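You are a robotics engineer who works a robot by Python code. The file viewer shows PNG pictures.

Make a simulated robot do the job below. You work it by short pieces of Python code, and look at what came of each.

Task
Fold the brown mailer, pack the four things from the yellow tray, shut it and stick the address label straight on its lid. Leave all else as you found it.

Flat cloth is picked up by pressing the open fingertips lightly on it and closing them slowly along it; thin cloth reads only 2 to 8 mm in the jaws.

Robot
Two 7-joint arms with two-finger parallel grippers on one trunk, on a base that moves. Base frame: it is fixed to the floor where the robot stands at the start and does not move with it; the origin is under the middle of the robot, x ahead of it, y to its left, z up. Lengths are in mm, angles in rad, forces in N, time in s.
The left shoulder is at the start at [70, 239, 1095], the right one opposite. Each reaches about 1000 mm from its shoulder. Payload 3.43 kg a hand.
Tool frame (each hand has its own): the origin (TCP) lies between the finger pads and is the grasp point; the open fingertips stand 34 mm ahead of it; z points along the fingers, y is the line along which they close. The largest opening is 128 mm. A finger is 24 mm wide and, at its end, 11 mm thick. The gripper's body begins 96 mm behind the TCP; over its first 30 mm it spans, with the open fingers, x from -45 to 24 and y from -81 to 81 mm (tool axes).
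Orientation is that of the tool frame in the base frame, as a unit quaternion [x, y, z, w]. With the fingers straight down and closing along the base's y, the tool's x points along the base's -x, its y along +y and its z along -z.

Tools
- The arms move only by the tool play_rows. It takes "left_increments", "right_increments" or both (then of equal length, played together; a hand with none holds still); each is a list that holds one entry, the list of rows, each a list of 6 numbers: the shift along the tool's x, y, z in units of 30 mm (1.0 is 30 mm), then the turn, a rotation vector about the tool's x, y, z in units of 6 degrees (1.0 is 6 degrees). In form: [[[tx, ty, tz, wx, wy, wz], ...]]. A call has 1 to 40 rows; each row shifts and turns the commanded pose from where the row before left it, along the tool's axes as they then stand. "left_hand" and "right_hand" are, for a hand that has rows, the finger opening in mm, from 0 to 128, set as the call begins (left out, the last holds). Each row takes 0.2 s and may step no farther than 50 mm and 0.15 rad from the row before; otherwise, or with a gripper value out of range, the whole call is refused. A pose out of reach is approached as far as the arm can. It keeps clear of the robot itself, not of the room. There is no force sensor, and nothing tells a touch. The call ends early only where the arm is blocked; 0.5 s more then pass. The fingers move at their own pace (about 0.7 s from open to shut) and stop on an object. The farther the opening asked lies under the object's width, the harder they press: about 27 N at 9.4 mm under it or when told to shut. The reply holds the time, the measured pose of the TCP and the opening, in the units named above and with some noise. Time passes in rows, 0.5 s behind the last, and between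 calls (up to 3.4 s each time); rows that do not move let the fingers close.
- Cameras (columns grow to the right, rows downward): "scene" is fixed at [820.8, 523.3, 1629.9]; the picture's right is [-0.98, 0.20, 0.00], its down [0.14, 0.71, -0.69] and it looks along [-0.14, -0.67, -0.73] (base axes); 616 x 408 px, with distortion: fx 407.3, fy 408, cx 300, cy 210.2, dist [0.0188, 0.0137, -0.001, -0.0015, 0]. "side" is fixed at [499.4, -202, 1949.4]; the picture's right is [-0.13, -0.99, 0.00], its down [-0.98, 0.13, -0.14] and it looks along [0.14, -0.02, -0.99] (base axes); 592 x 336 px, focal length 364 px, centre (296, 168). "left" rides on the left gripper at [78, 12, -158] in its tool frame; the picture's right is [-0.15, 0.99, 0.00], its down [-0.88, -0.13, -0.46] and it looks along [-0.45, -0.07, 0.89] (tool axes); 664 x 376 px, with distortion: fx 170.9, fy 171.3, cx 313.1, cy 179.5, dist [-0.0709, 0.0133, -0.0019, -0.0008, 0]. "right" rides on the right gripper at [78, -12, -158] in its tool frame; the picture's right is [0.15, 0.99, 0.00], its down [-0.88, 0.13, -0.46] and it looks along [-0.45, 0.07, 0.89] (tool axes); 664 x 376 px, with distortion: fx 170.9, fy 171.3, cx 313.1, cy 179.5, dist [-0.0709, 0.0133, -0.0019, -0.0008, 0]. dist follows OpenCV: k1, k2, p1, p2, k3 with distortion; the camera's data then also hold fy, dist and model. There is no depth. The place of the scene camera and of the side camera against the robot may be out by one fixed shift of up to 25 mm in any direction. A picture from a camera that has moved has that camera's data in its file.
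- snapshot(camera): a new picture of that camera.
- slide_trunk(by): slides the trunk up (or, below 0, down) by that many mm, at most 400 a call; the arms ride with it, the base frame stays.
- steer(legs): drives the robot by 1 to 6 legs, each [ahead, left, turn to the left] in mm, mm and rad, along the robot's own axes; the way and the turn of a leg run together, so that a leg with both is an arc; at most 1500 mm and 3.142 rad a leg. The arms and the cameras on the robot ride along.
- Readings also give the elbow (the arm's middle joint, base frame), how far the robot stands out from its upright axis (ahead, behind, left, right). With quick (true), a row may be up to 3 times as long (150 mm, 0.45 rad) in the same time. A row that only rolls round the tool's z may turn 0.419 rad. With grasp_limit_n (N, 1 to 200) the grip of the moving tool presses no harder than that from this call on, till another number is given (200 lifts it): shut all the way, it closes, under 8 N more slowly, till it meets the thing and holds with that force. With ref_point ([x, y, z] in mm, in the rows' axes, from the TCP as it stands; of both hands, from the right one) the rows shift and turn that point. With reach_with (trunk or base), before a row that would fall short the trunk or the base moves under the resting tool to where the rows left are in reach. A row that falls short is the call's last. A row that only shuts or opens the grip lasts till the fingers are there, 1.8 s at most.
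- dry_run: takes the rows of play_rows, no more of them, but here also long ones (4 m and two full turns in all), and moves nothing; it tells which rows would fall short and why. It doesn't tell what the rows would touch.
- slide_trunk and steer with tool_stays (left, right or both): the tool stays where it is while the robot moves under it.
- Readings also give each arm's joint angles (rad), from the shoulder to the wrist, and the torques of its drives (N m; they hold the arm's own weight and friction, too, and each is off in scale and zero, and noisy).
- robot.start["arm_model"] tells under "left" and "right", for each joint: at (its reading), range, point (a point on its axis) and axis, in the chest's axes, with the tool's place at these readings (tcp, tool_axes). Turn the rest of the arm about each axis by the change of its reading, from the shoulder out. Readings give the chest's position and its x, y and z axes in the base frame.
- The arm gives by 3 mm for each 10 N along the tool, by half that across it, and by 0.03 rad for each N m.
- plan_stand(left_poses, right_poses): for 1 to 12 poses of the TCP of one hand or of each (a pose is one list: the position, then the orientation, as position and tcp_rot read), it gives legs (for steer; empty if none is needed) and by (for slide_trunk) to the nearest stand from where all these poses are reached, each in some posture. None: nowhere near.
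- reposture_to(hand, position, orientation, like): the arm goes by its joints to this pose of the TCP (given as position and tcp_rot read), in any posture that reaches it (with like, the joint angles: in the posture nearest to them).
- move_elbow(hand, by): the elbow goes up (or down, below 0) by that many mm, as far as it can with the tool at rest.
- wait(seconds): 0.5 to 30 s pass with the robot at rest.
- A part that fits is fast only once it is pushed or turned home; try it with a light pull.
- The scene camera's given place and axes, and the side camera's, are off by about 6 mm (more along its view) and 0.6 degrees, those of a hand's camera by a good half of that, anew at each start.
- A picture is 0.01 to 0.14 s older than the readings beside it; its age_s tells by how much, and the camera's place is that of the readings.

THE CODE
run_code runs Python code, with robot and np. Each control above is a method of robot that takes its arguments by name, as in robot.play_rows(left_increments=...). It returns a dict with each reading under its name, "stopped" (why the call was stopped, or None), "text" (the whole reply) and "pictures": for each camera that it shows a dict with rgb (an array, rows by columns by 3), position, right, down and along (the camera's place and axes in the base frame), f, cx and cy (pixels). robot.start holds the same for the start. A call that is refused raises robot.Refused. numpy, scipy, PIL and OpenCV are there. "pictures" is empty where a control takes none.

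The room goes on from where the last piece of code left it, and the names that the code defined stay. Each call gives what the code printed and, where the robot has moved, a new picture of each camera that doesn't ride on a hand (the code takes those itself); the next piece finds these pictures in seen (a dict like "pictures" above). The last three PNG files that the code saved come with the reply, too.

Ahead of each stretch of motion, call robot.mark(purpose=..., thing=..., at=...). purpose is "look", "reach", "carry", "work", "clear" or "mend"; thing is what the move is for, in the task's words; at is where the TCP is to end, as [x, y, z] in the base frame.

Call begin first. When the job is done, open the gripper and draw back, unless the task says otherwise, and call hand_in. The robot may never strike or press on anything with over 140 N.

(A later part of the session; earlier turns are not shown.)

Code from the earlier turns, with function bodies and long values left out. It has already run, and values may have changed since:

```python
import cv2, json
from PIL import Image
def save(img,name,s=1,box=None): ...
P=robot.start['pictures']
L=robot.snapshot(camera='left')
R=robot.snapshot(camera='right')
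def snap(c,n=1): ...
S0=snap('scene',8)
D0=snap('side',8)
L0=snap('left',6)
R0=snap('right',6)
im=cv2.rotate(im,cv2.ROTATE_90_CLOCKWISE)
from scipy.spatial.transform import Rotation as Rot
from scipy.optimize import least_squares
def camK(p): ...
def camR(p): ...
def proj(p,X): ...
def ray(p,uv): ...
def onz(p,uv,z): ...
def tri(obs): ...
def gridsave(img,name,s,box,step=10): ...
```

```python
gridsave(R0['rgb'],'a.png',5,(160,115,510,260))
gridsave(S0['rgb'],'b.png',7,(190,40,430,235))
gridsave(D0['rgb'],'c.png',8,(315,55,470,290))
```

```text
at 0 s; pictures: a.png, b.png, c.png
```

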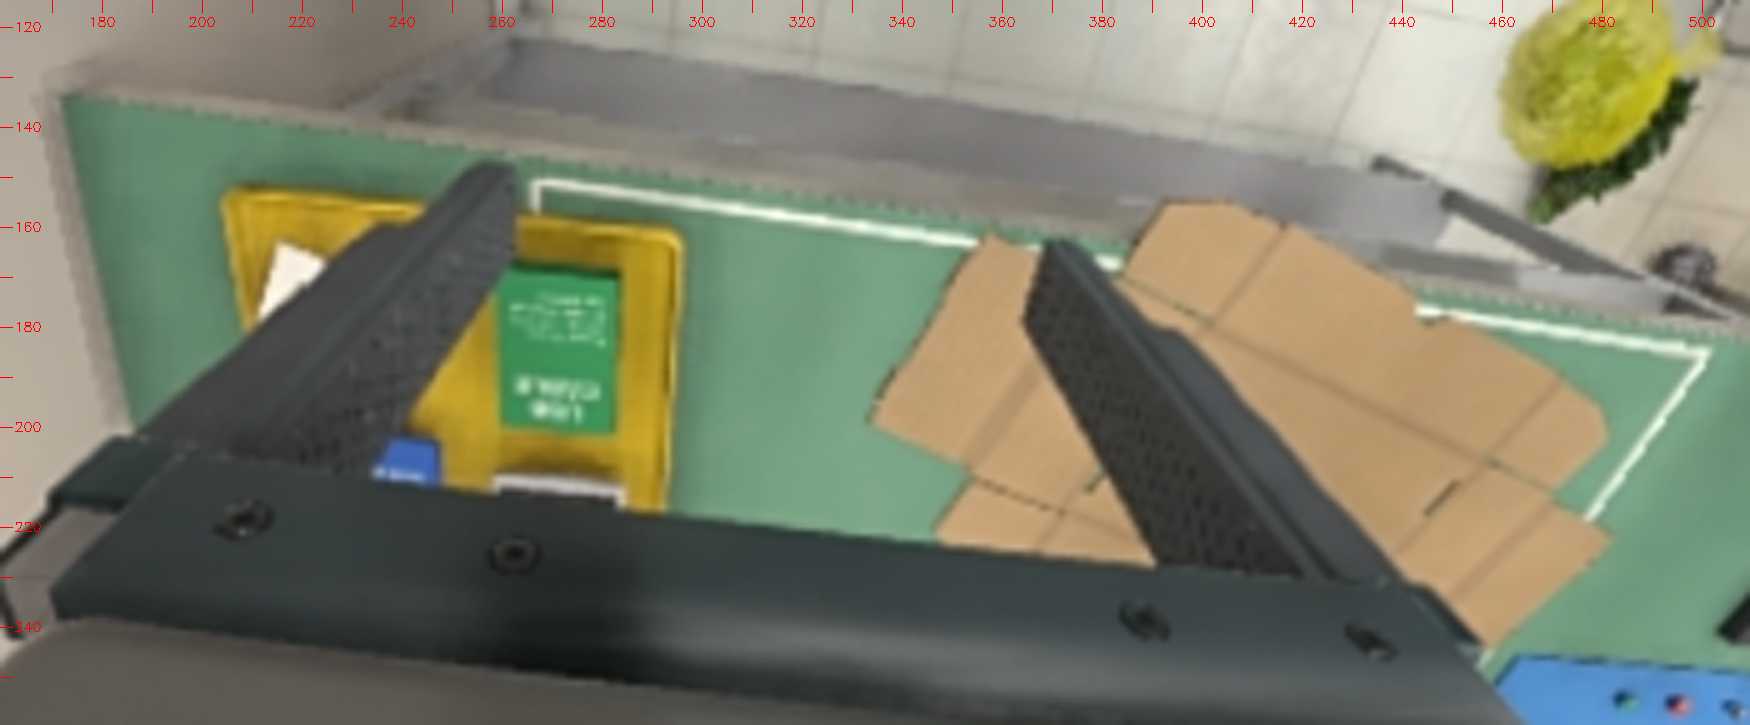

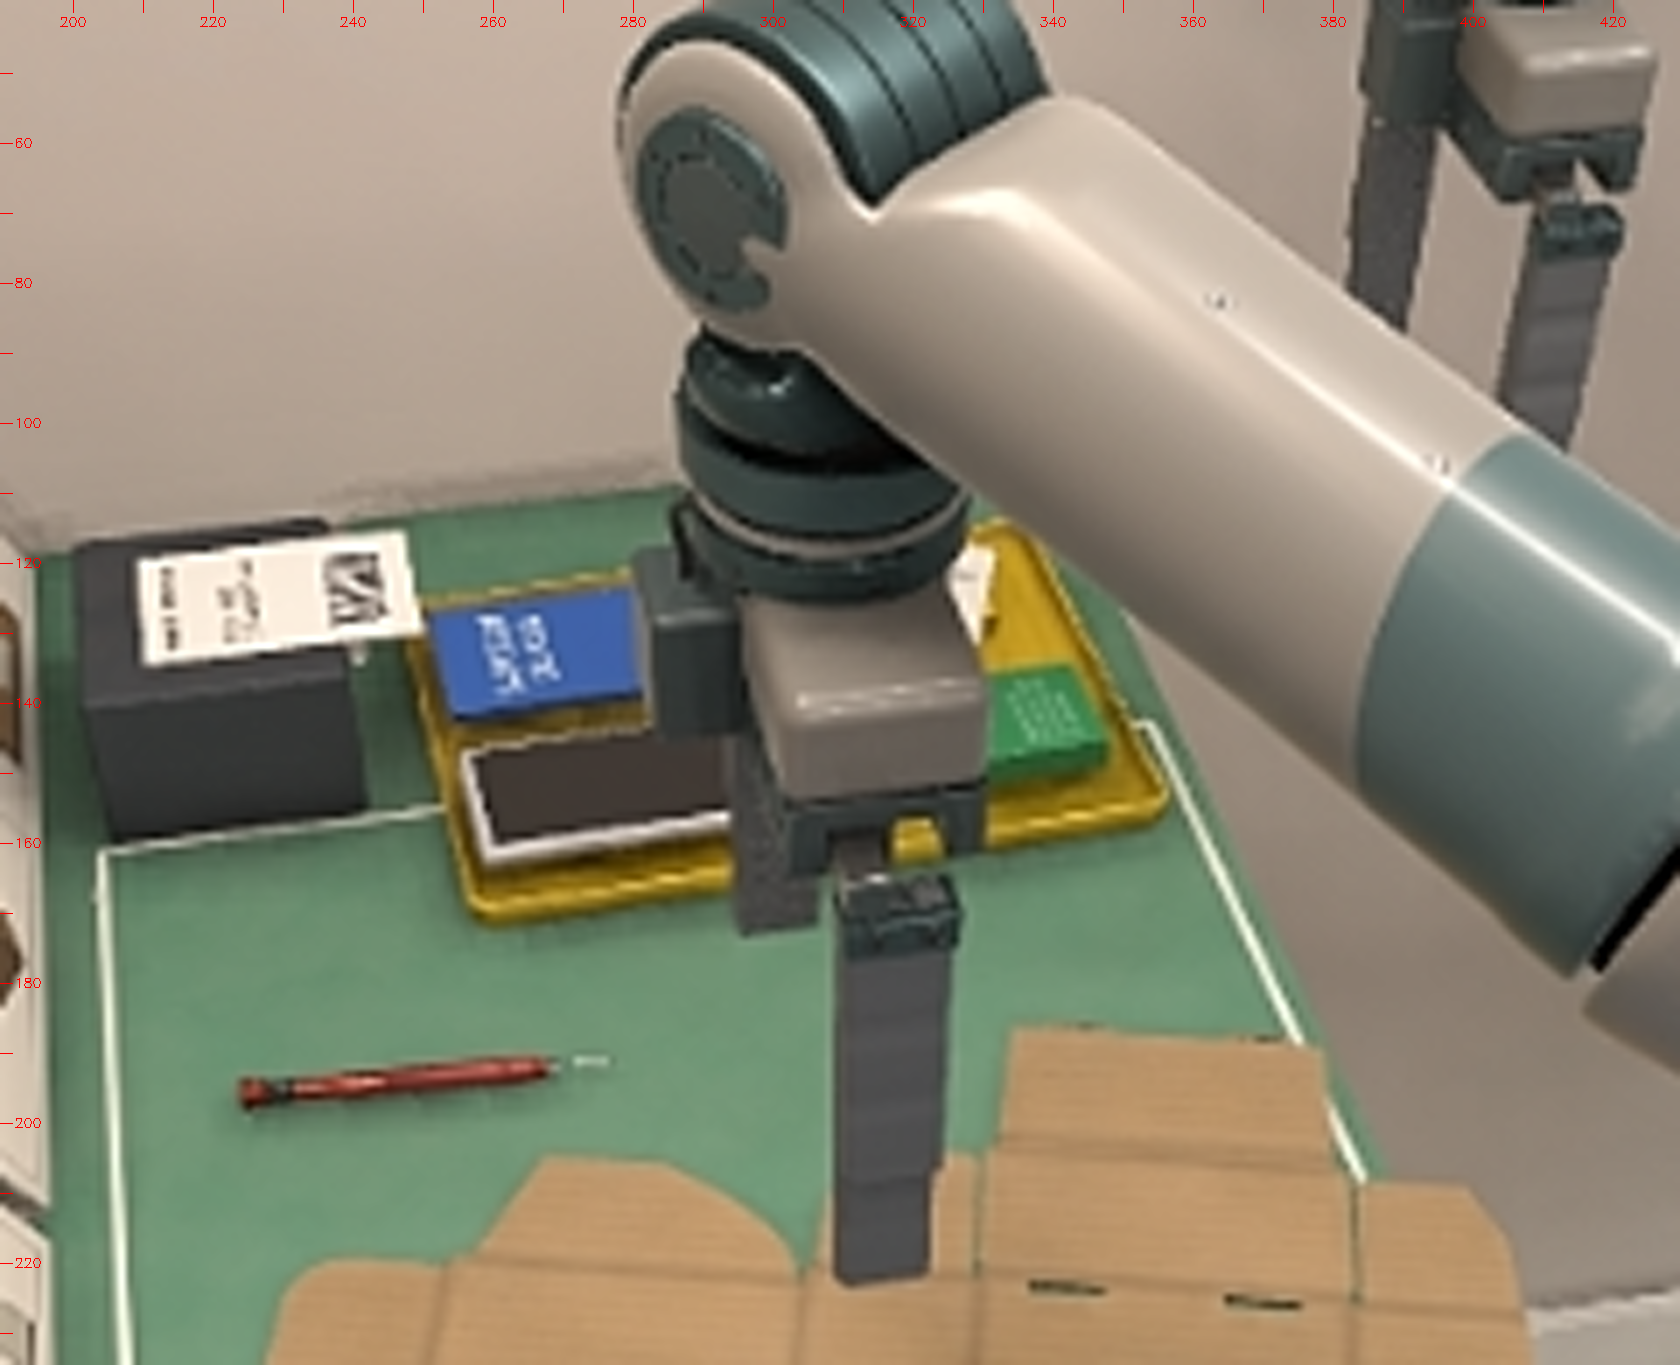

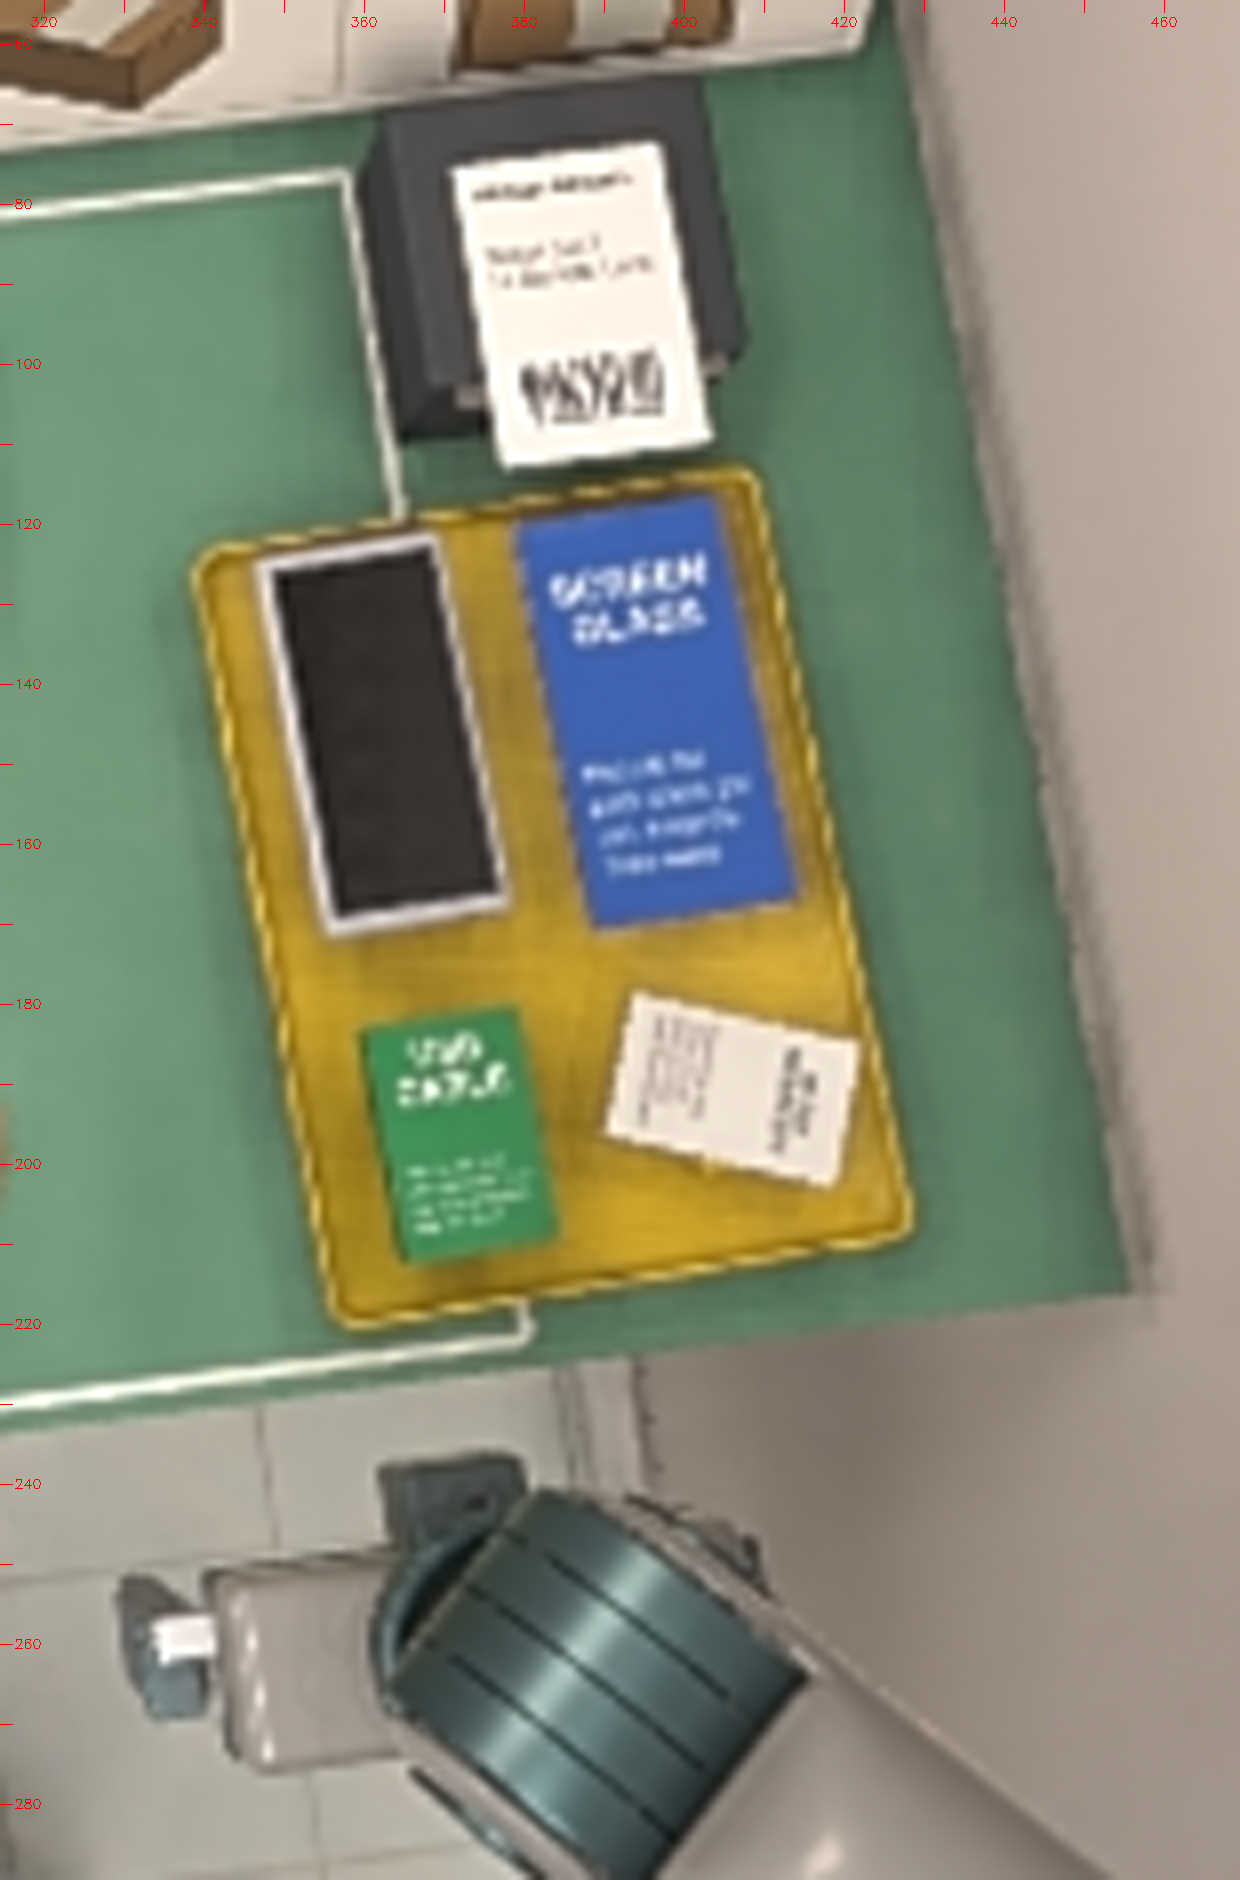

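```python
def Z(s,x0,y0): return lambda X,Y: np.array([x0+X/s-.5,y0+Y/s-.5])
zs=Z(6,200,170); zd=Z(8,140,85); zl=Z(6,175,0); zr=Z(5,160,115); zs2=Z(7,190,40); zd2=Z(8,315,55)
obs={ # name:(dz,{cam:uv})
'sBR':(2,dict(S=zs(854,324),D=zd(1033,875),L=zl(491,506))),
'sFR':(2,dict(S=zs(1022,337),D=zd(1000,1059),L=zl(493,273))),
'sBL':(2,dict(S=zs(837,739),D=zd(500,783),L=zl(1053,592))),
'sFL':(2,dict(S=zs(1032,758),D=zd(462,967),L=zl(1100,372),R=zr(1443,497))),
'tRB':(2,dict(S=zs(808,100),D=zd(1404,868),L=zl(120,538),R=zr(868,422))),
'tRF':(2,dict(S=zs(1073,119),D=zd(1352,1188),L=zl(75,125),R=zr(988,234))),
'tLB':(2,dict(S=zs(745,1100),L=zl(1378,725))),
'tLF':(2,dict(S=zs(1122,1137),D=zd(94,970),L=zl(1497,368),R=zr(1611,540))),
'wFarL':(0,dict(S=zs(88,1258),D=zd(107,125))),
'wNearL':(0,dict(S=zs(1463,993),D=zd(188,1317),R=zr(1706,352))),
'wFarR':(0,dict(S=zs2(102,853),D=zd2(345,177))),
'wNearR':(0,dict(S=zs2(1150,724),D=zd2(529,1335),R=zr(536,183),L=np.array([236/2.5-.5,122/2.5-.5]))),
'lfL':(2,dict(S=zs(275,817),L=zl(1060,1087))),
'lfR':(2,dict(S=zs(405,211),D=zd(1250,385))),
'bFL':(2,dict(S=zs(1127,779),D=zd(435,1053),L=zl(1135,261),R=zr(1492,463))),
'bFR':(2,dict(S=zs(1101,335),D=zd(1000,1151),L=zl(483,149),R=zr(1207,318))),
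}
st=robot.start
def pose(r,h): return np.array(r[h+'_position'],float), Rot.from_quat(r[h+'_tcp_rot']).as_matrix()
pl,Rl=pose(st,'left'); pr,Rr=pose(st,'right')
fixed=[('S',pl+Rl@[-12,74,34],zs2(836,1285)),('S',pl+Rl@[12,74,34],zs2(930,1275)),
('S',pl+Rl@[-12,-64,34],zs2(736,936)),('S',pl+Rl@[12,-64,34],zs2(816,930)),
('L',pl+Rl@[12,64,34],zl(1155,885)),('L',pl+Rl@[-12,64,34],zl(1157,995)),('L',pl+Rl@[12,-64,34],zl(484,990)),('L',pl+Rl@[-12,-64,34],zl(513,1087)),
('R',pr+Rr@[12,64,34],zr(1043,241)),('R',pr+Rr@[-12,64,34],zr(1024,320)),('R',pr+Rr@[12,-64,34],zr(513,167)),('R',pr+Rr@[-12,-64,34],zr(515,245)),
('D',pl+Rl@[12,-70,34],zd(838,511)),('D',pr+Rr@[-12,74,34],zd2(120,1578))]
cams0=dict(S=S0,D=D0,L=L0,R=R0)
for c,X,uv in fixed: print(c,proj(cams0[c],X)[0]-uv)
def adj(p,d):
    q=dict(p); Rm=camR(p)@Rot.from_rotvec(d[3:6]).as_matrix().T
    q['position']=p['position']+d[:3]; q['right'],q['down'],q['along']=Rm; return q
names=list(obs)
def unpack(x):
    sh=x[24:27]
    c={k:adj(cams0[k],x[6*i:6*i+6]+(np.r_[sh,0,0,0] if k in 'SD' else 0)) for i,k in enumerate('SDLR')}
    return c,x[27],x[28:].reshape(-1,2)
def res(x):
    c,zt,Pt=unpack(x); r=[]
    for n,xy in zip(names,Pt):
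        for k,uv in obs[n][1].items(): r+=list((proj(c[k],[*xy,zt+obs[n][0]])[0]-uv)/.4)
    for k,X,uv in fixed: r+=list((proj(c[k],X)[0]-uv)/.8)
    for i,k in enumerate('SDLR'):
        s=1 if k in 'SD' else .55
        r+=list(x[6*i:6*i+3]/(4.5*s))+list(x[6*i+3:6*i+6]/(.008*s))
    r+=list(x[24:27]/12)
    return np.array(r)
X0=np.array([tri([(cams0[k],uv) for k,uv in obs[n][1].items()])[0] for n in names]); print(X0)
sol=least_squares(res,np.r_[np.zeros(27),X0[:,2].mean(),X0[:,:2].ravel()],x_scale='jac')
C,zt,Pt=unpack(sol.x); print('cost',sol.cost,len(sol.fun),'zt',zt, 'sd',np.sqrt(np.linalg.inv(sol.jac.T@sol.jac)[27,27]))
for i,k in enumerate('SDLR'): print(k,sol.x[6*i:6*i+3],np.degrees(sol.x[6*i+3:6*i+6]))
print(sol.x[24:27]); 
for n,p in zip(names,Pt): print(n,p)
for c,X,uv in fixed: print(c,proj(C[c],X)[0]-uv)
```

```text
S [-0.85  7.01]
S [-1.27  6.38]
S [-1.07  5.93]
S [-0.89  5.16]
L [-0.27  0.81]
L [-0.45  1.34]
L [ 4.97 -1.54]
L [ 5.5 -0.3]
R [-2.    0.61]
R [-3.56  2.26]
R [-3.02  0.19]
R [-3.56  3.54]
D [-5.89  1.68]
D [-5.3  1.7]
[[ 585.15 -126.03  855.61]
 [ 518.07 -105.58  855.87]
 [ 644.87   69.34  861.05]
 [ 575.81   91.06  857.14]
 [ 568.78 -261.28  857.24]
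 [ 454.11 -225.58  858.4 ]
 [ 706.65  196.22  863.08]
 [ 592.46  228.13  856.18]
 [ 924.39  196.1   848.98]
 [ 461.84  201.31  852.5 ]
 [ 917.19 -451.53  851.39]
 [ 460.84 -441.18  854.88]
 [ 844.27   65.05  865.61]
 [ 761.42 -234.08  854.92]
 [ 545.94  104.71  858.77]
 [ 483.38  -99.43  855.52]]
cost 42.45672775486109 155 zt 848.6774016362683 sd 1.209960271446241
S [ 0.11  1.08 -3.41] [-0.29 -0.2   0.4 ]
D [-0.32  0.52  2.58] [0.09 0.08 0.24]
L [ 3.78  2.63 -6.39] [ 0.03  0.21 -0.23]
R [ 1.61 -3.32  1.81] [ 0.02 -0.07 -0.02]
[-1.46 11.41 -5.89]
sBR [ 586.82 -117.49]
sFR [519.59 -97.42]
sBL [645.98  77.69]
sFL [578.5   98.79]
tRB [ 571.88 -256.02]
tRF [ 456.43 -220.23]
tLB [710.31 201.93]
tLF [594.48 236.83]
wFarL [922.8  210.09]
wNearL [463.89 211.04]
wFarR [ 920.14 -437.14]
wNearR [ 463.29 -437.26]
lfL [850.02  68.53]
lfR [ 763.51 -221.2 ]
bFL [548.21 112.93]
bFR [486.2  -92.53]
S [0.27 0.29]
S [-0.15 -0.27]
S [0.42 0.23]
S [ 0.59 -0.49]
L [-0.87 -0.01]
L [-0.9   1.25]
L [ 0.7  -1.34]
L [1.68 0.49]
R [ 0.56 -1.02]
R [-1.08  0.61]
R [ 0.25 -1.4 ]
R [-0.45  1.93]
D [-0.48 -0.69]
D [-0.02 -0.03]
at 0 s; pictures: none, as the robot has not moved
```

```python
PP=dict(zip(names,Pt))
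ctr=np.mean([PP[n] for n in('sBR','sFR','sBL','sFL')],0)
vy=(PP['tLB']+PP['tLF']-PP['tRB']-PP['tRF']); th0=np.arctan2(-vy[0],vy[1]); print(ctr,np.degrees(th0))
def ortho(p,c,th,z,ur,vr,s=3,grid=20):
    # picture: up = +u (away from robot), left = +v
    us=np.arange(ur[1],ur[0],-1/s); vs=np.arange(vr[1],vr[0],-1/s)
    U,V=np.meshgrid(us,vs,indexing='ij')
    X=np.c_[c[0]+U.ravel()*np.cos(th)-V.ravel()*np.sin(th),c[1]+U.ravel()*np.sin(th)+V.ravel()*np.cos(th),np.full(U.size,z)]
    uv=proj(p,X).astype(np.float32).reshape(*U.shape,2)
    im=cv2.remap(p['rgb'],uv[...,0],uv[...,1],cv2.INTER_CUBIC).copy()
    if grid:
        for u in range(int(np.ceil(ur[0]/grid))*grid,int(ur[1]),grid):
            Y=int(round((ur[1]-u)*s)); cv2.line(im,(0,Y),(10,Y),(255,0,0),1); cv2.putText(im,str(u),(12,Y+4),0,.4,(255,0,0),1)
            for v in range(int(np.ceil(vr[0]/grid))*grid,int(vr[1]),grid):
                cv2.circle(im,(int(round((vr[1]-v)*s)),Y),1,(255,0,0),-1)
        for v in range(int(np.ceil(vr[0]/grid))*grid,int(vr[1]),grid):
            Xp=int(round((vr[1]-v)*s)); cv2.line(im,(Xp,0),(Xp,10),(255,0,0),1); cv2.putText(im,str(v),(Xp-12,22),0,.4,(255,0,0),1)
    return im
for k,n in zip('SDL','abc'):
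    Image.fromarray(ortho(C[k],ctr,th0,zt+2,(-150,330),(-260,260),3)).save(n+'.png')
```

```text
[582.72  -9.61] -16.81351522322629
at 0 s; pictures: a.png, b.png, c.png
```

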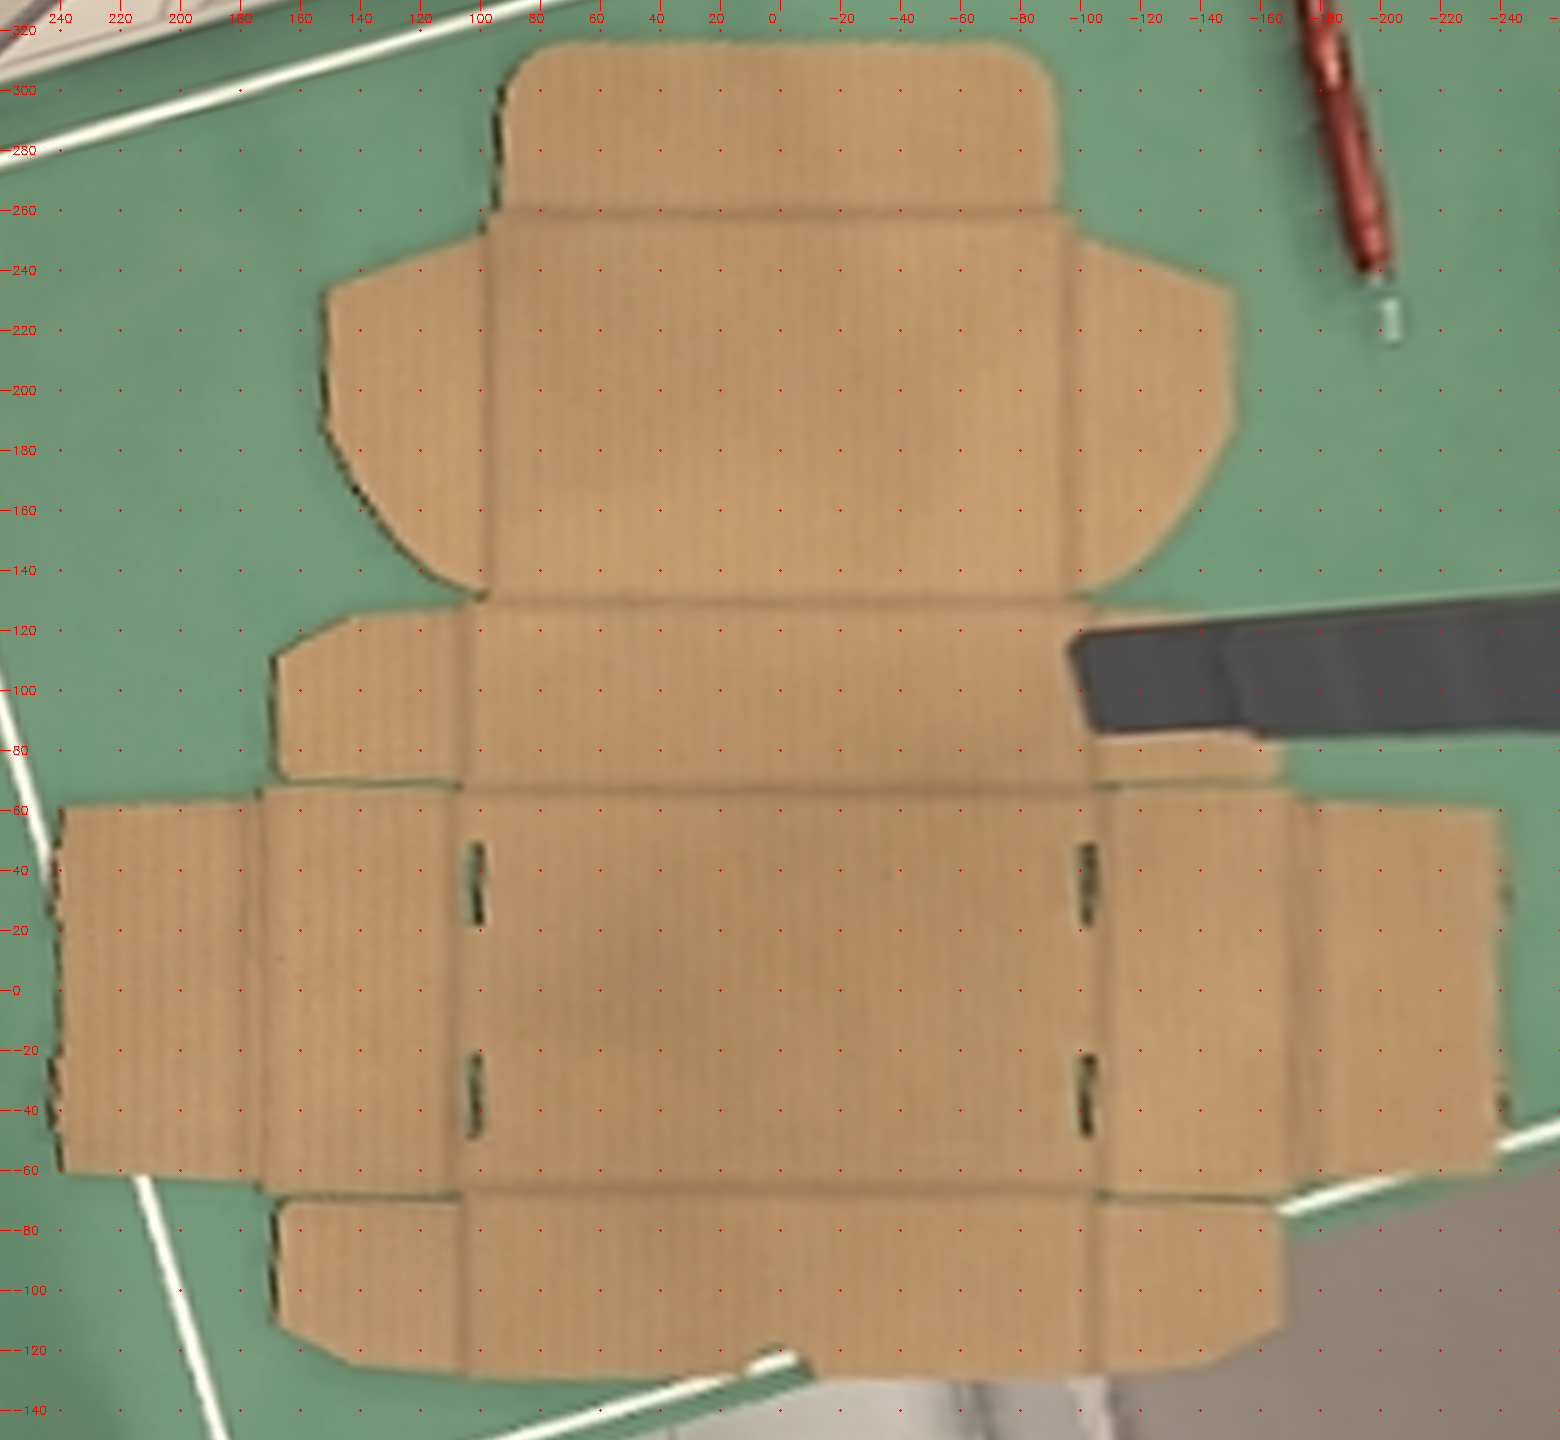

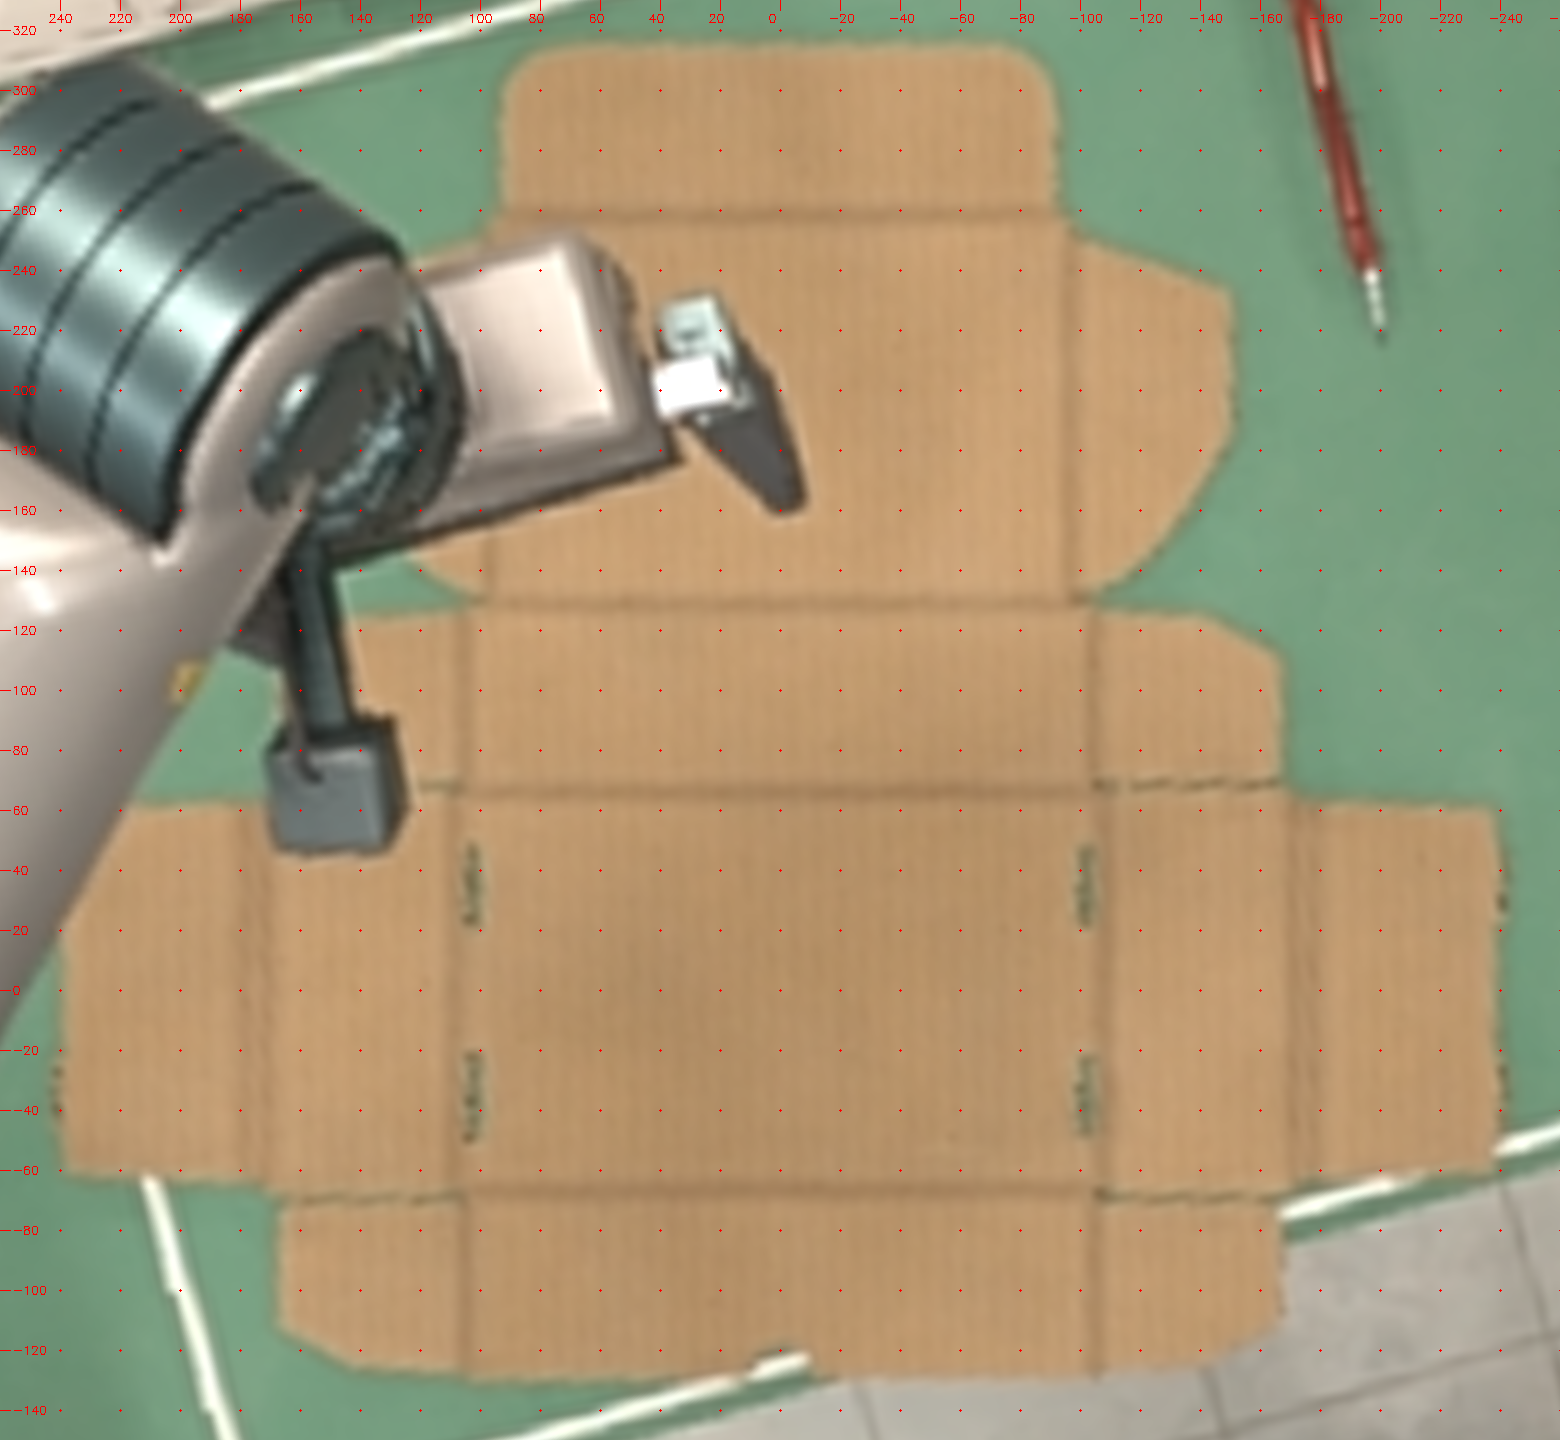

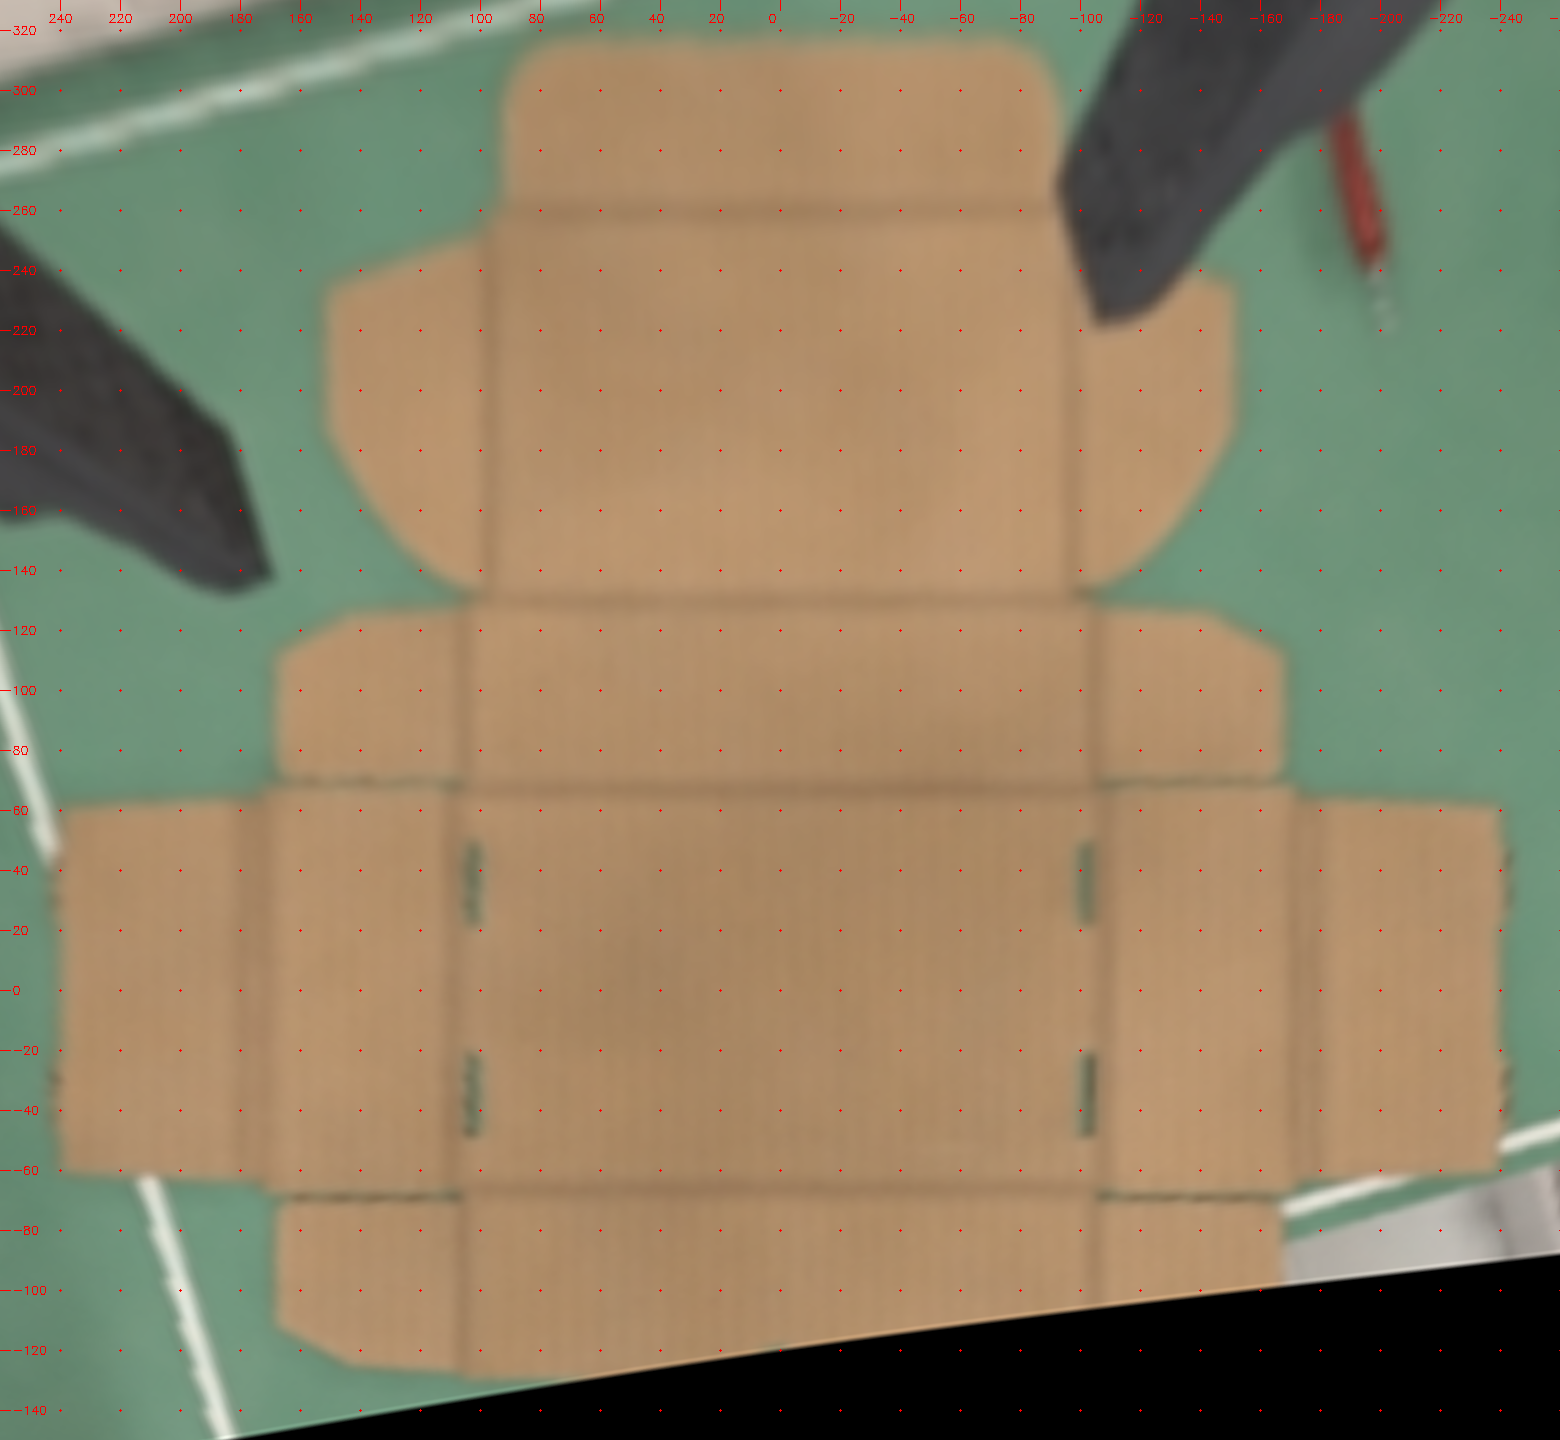

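```python
dS=sol.x[0:6]+np.r_[sol.x[24:27],0,0,0]; dD=sol.x[6:12]+np.r_[sol.x[24:27],0,0,0]
# hand camera corrections in the tool frame
def toolcam(c,p,R): return R.T@(c['position']-p), camR(c)@R
TC={'left':toolcam(C['L'],pl,Rl),'right':toolcam(C['R'],pr,Rr)}
TC0={'left':toolcam(L0,pl,Rl),'right':toolcam(R0,pr,Rr)}
print(TC,TC0)
def cam(c,n=3):
    p=snap(c,n)
    if c=='scene': return adj(p,dS)
    if c=='side': return adj(p,dD)
    Rt=camR(p).T@TC0[c][1]; pt=p['position']-Rt@TC0[c][0]
    q=dict(p); q['position']=pt+Rt@TC[c][0]; q['right'],q['down'],q['along']=TC[c][1]@Rt.T; return q
Image.fromarray(ortho(C['D'],[0,0],0,zt,(400,1000),(-720,480),1.5,50)).save('a.png')
Image.fromarray(ortho(C['D'],[0,0],0,zt+1,(410,530),(-280,260),3,10)).save('b.png')
Image.fromarray(ortho(C['R'],[0,0],0,zt+1,(410,530),(-280,260),3,10)).save('c.png')
print(robot.dry_run(right_increments=[[[0,0,0,0,0,1]]]))
```

```text
{'left': (array([  74.53,   13.23, -151.61]), array([[-0.15,  0.99, -0.  ],
       [-0.88, -0.14, -0.46],
       [-0.45, -0.07,  0.89]])), 'right': (array([  76.51,  -13.9 , -158.99]), array([[ 0.15,  0.99, -0.  ],
       [-0.88,  0.13, -0.46],
       [-0.45,  0.07,  0.89]]))} {'left': (array([  78.33,   10.6 , -157.99]), array([[-0.15,  0.99, -0.  ],
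       [-0.88, -0.13, -0.46],
       [-0.45, -0.07,  0.89]])), 'right': (array([  78.11,  -10.59, -157.17]), array([[ 0.15,  0.99,  0.  ],
       [-0.88,  0.13, -0.46],
       [-0.45,  0.07,  0.89]]))}
{'stopped': None, 'text': 'every row is in reach', 'every row is in reach': '', 'pictures': {}}
at 0 s; pictures: scene, side, a.png, b.png, c.png
```

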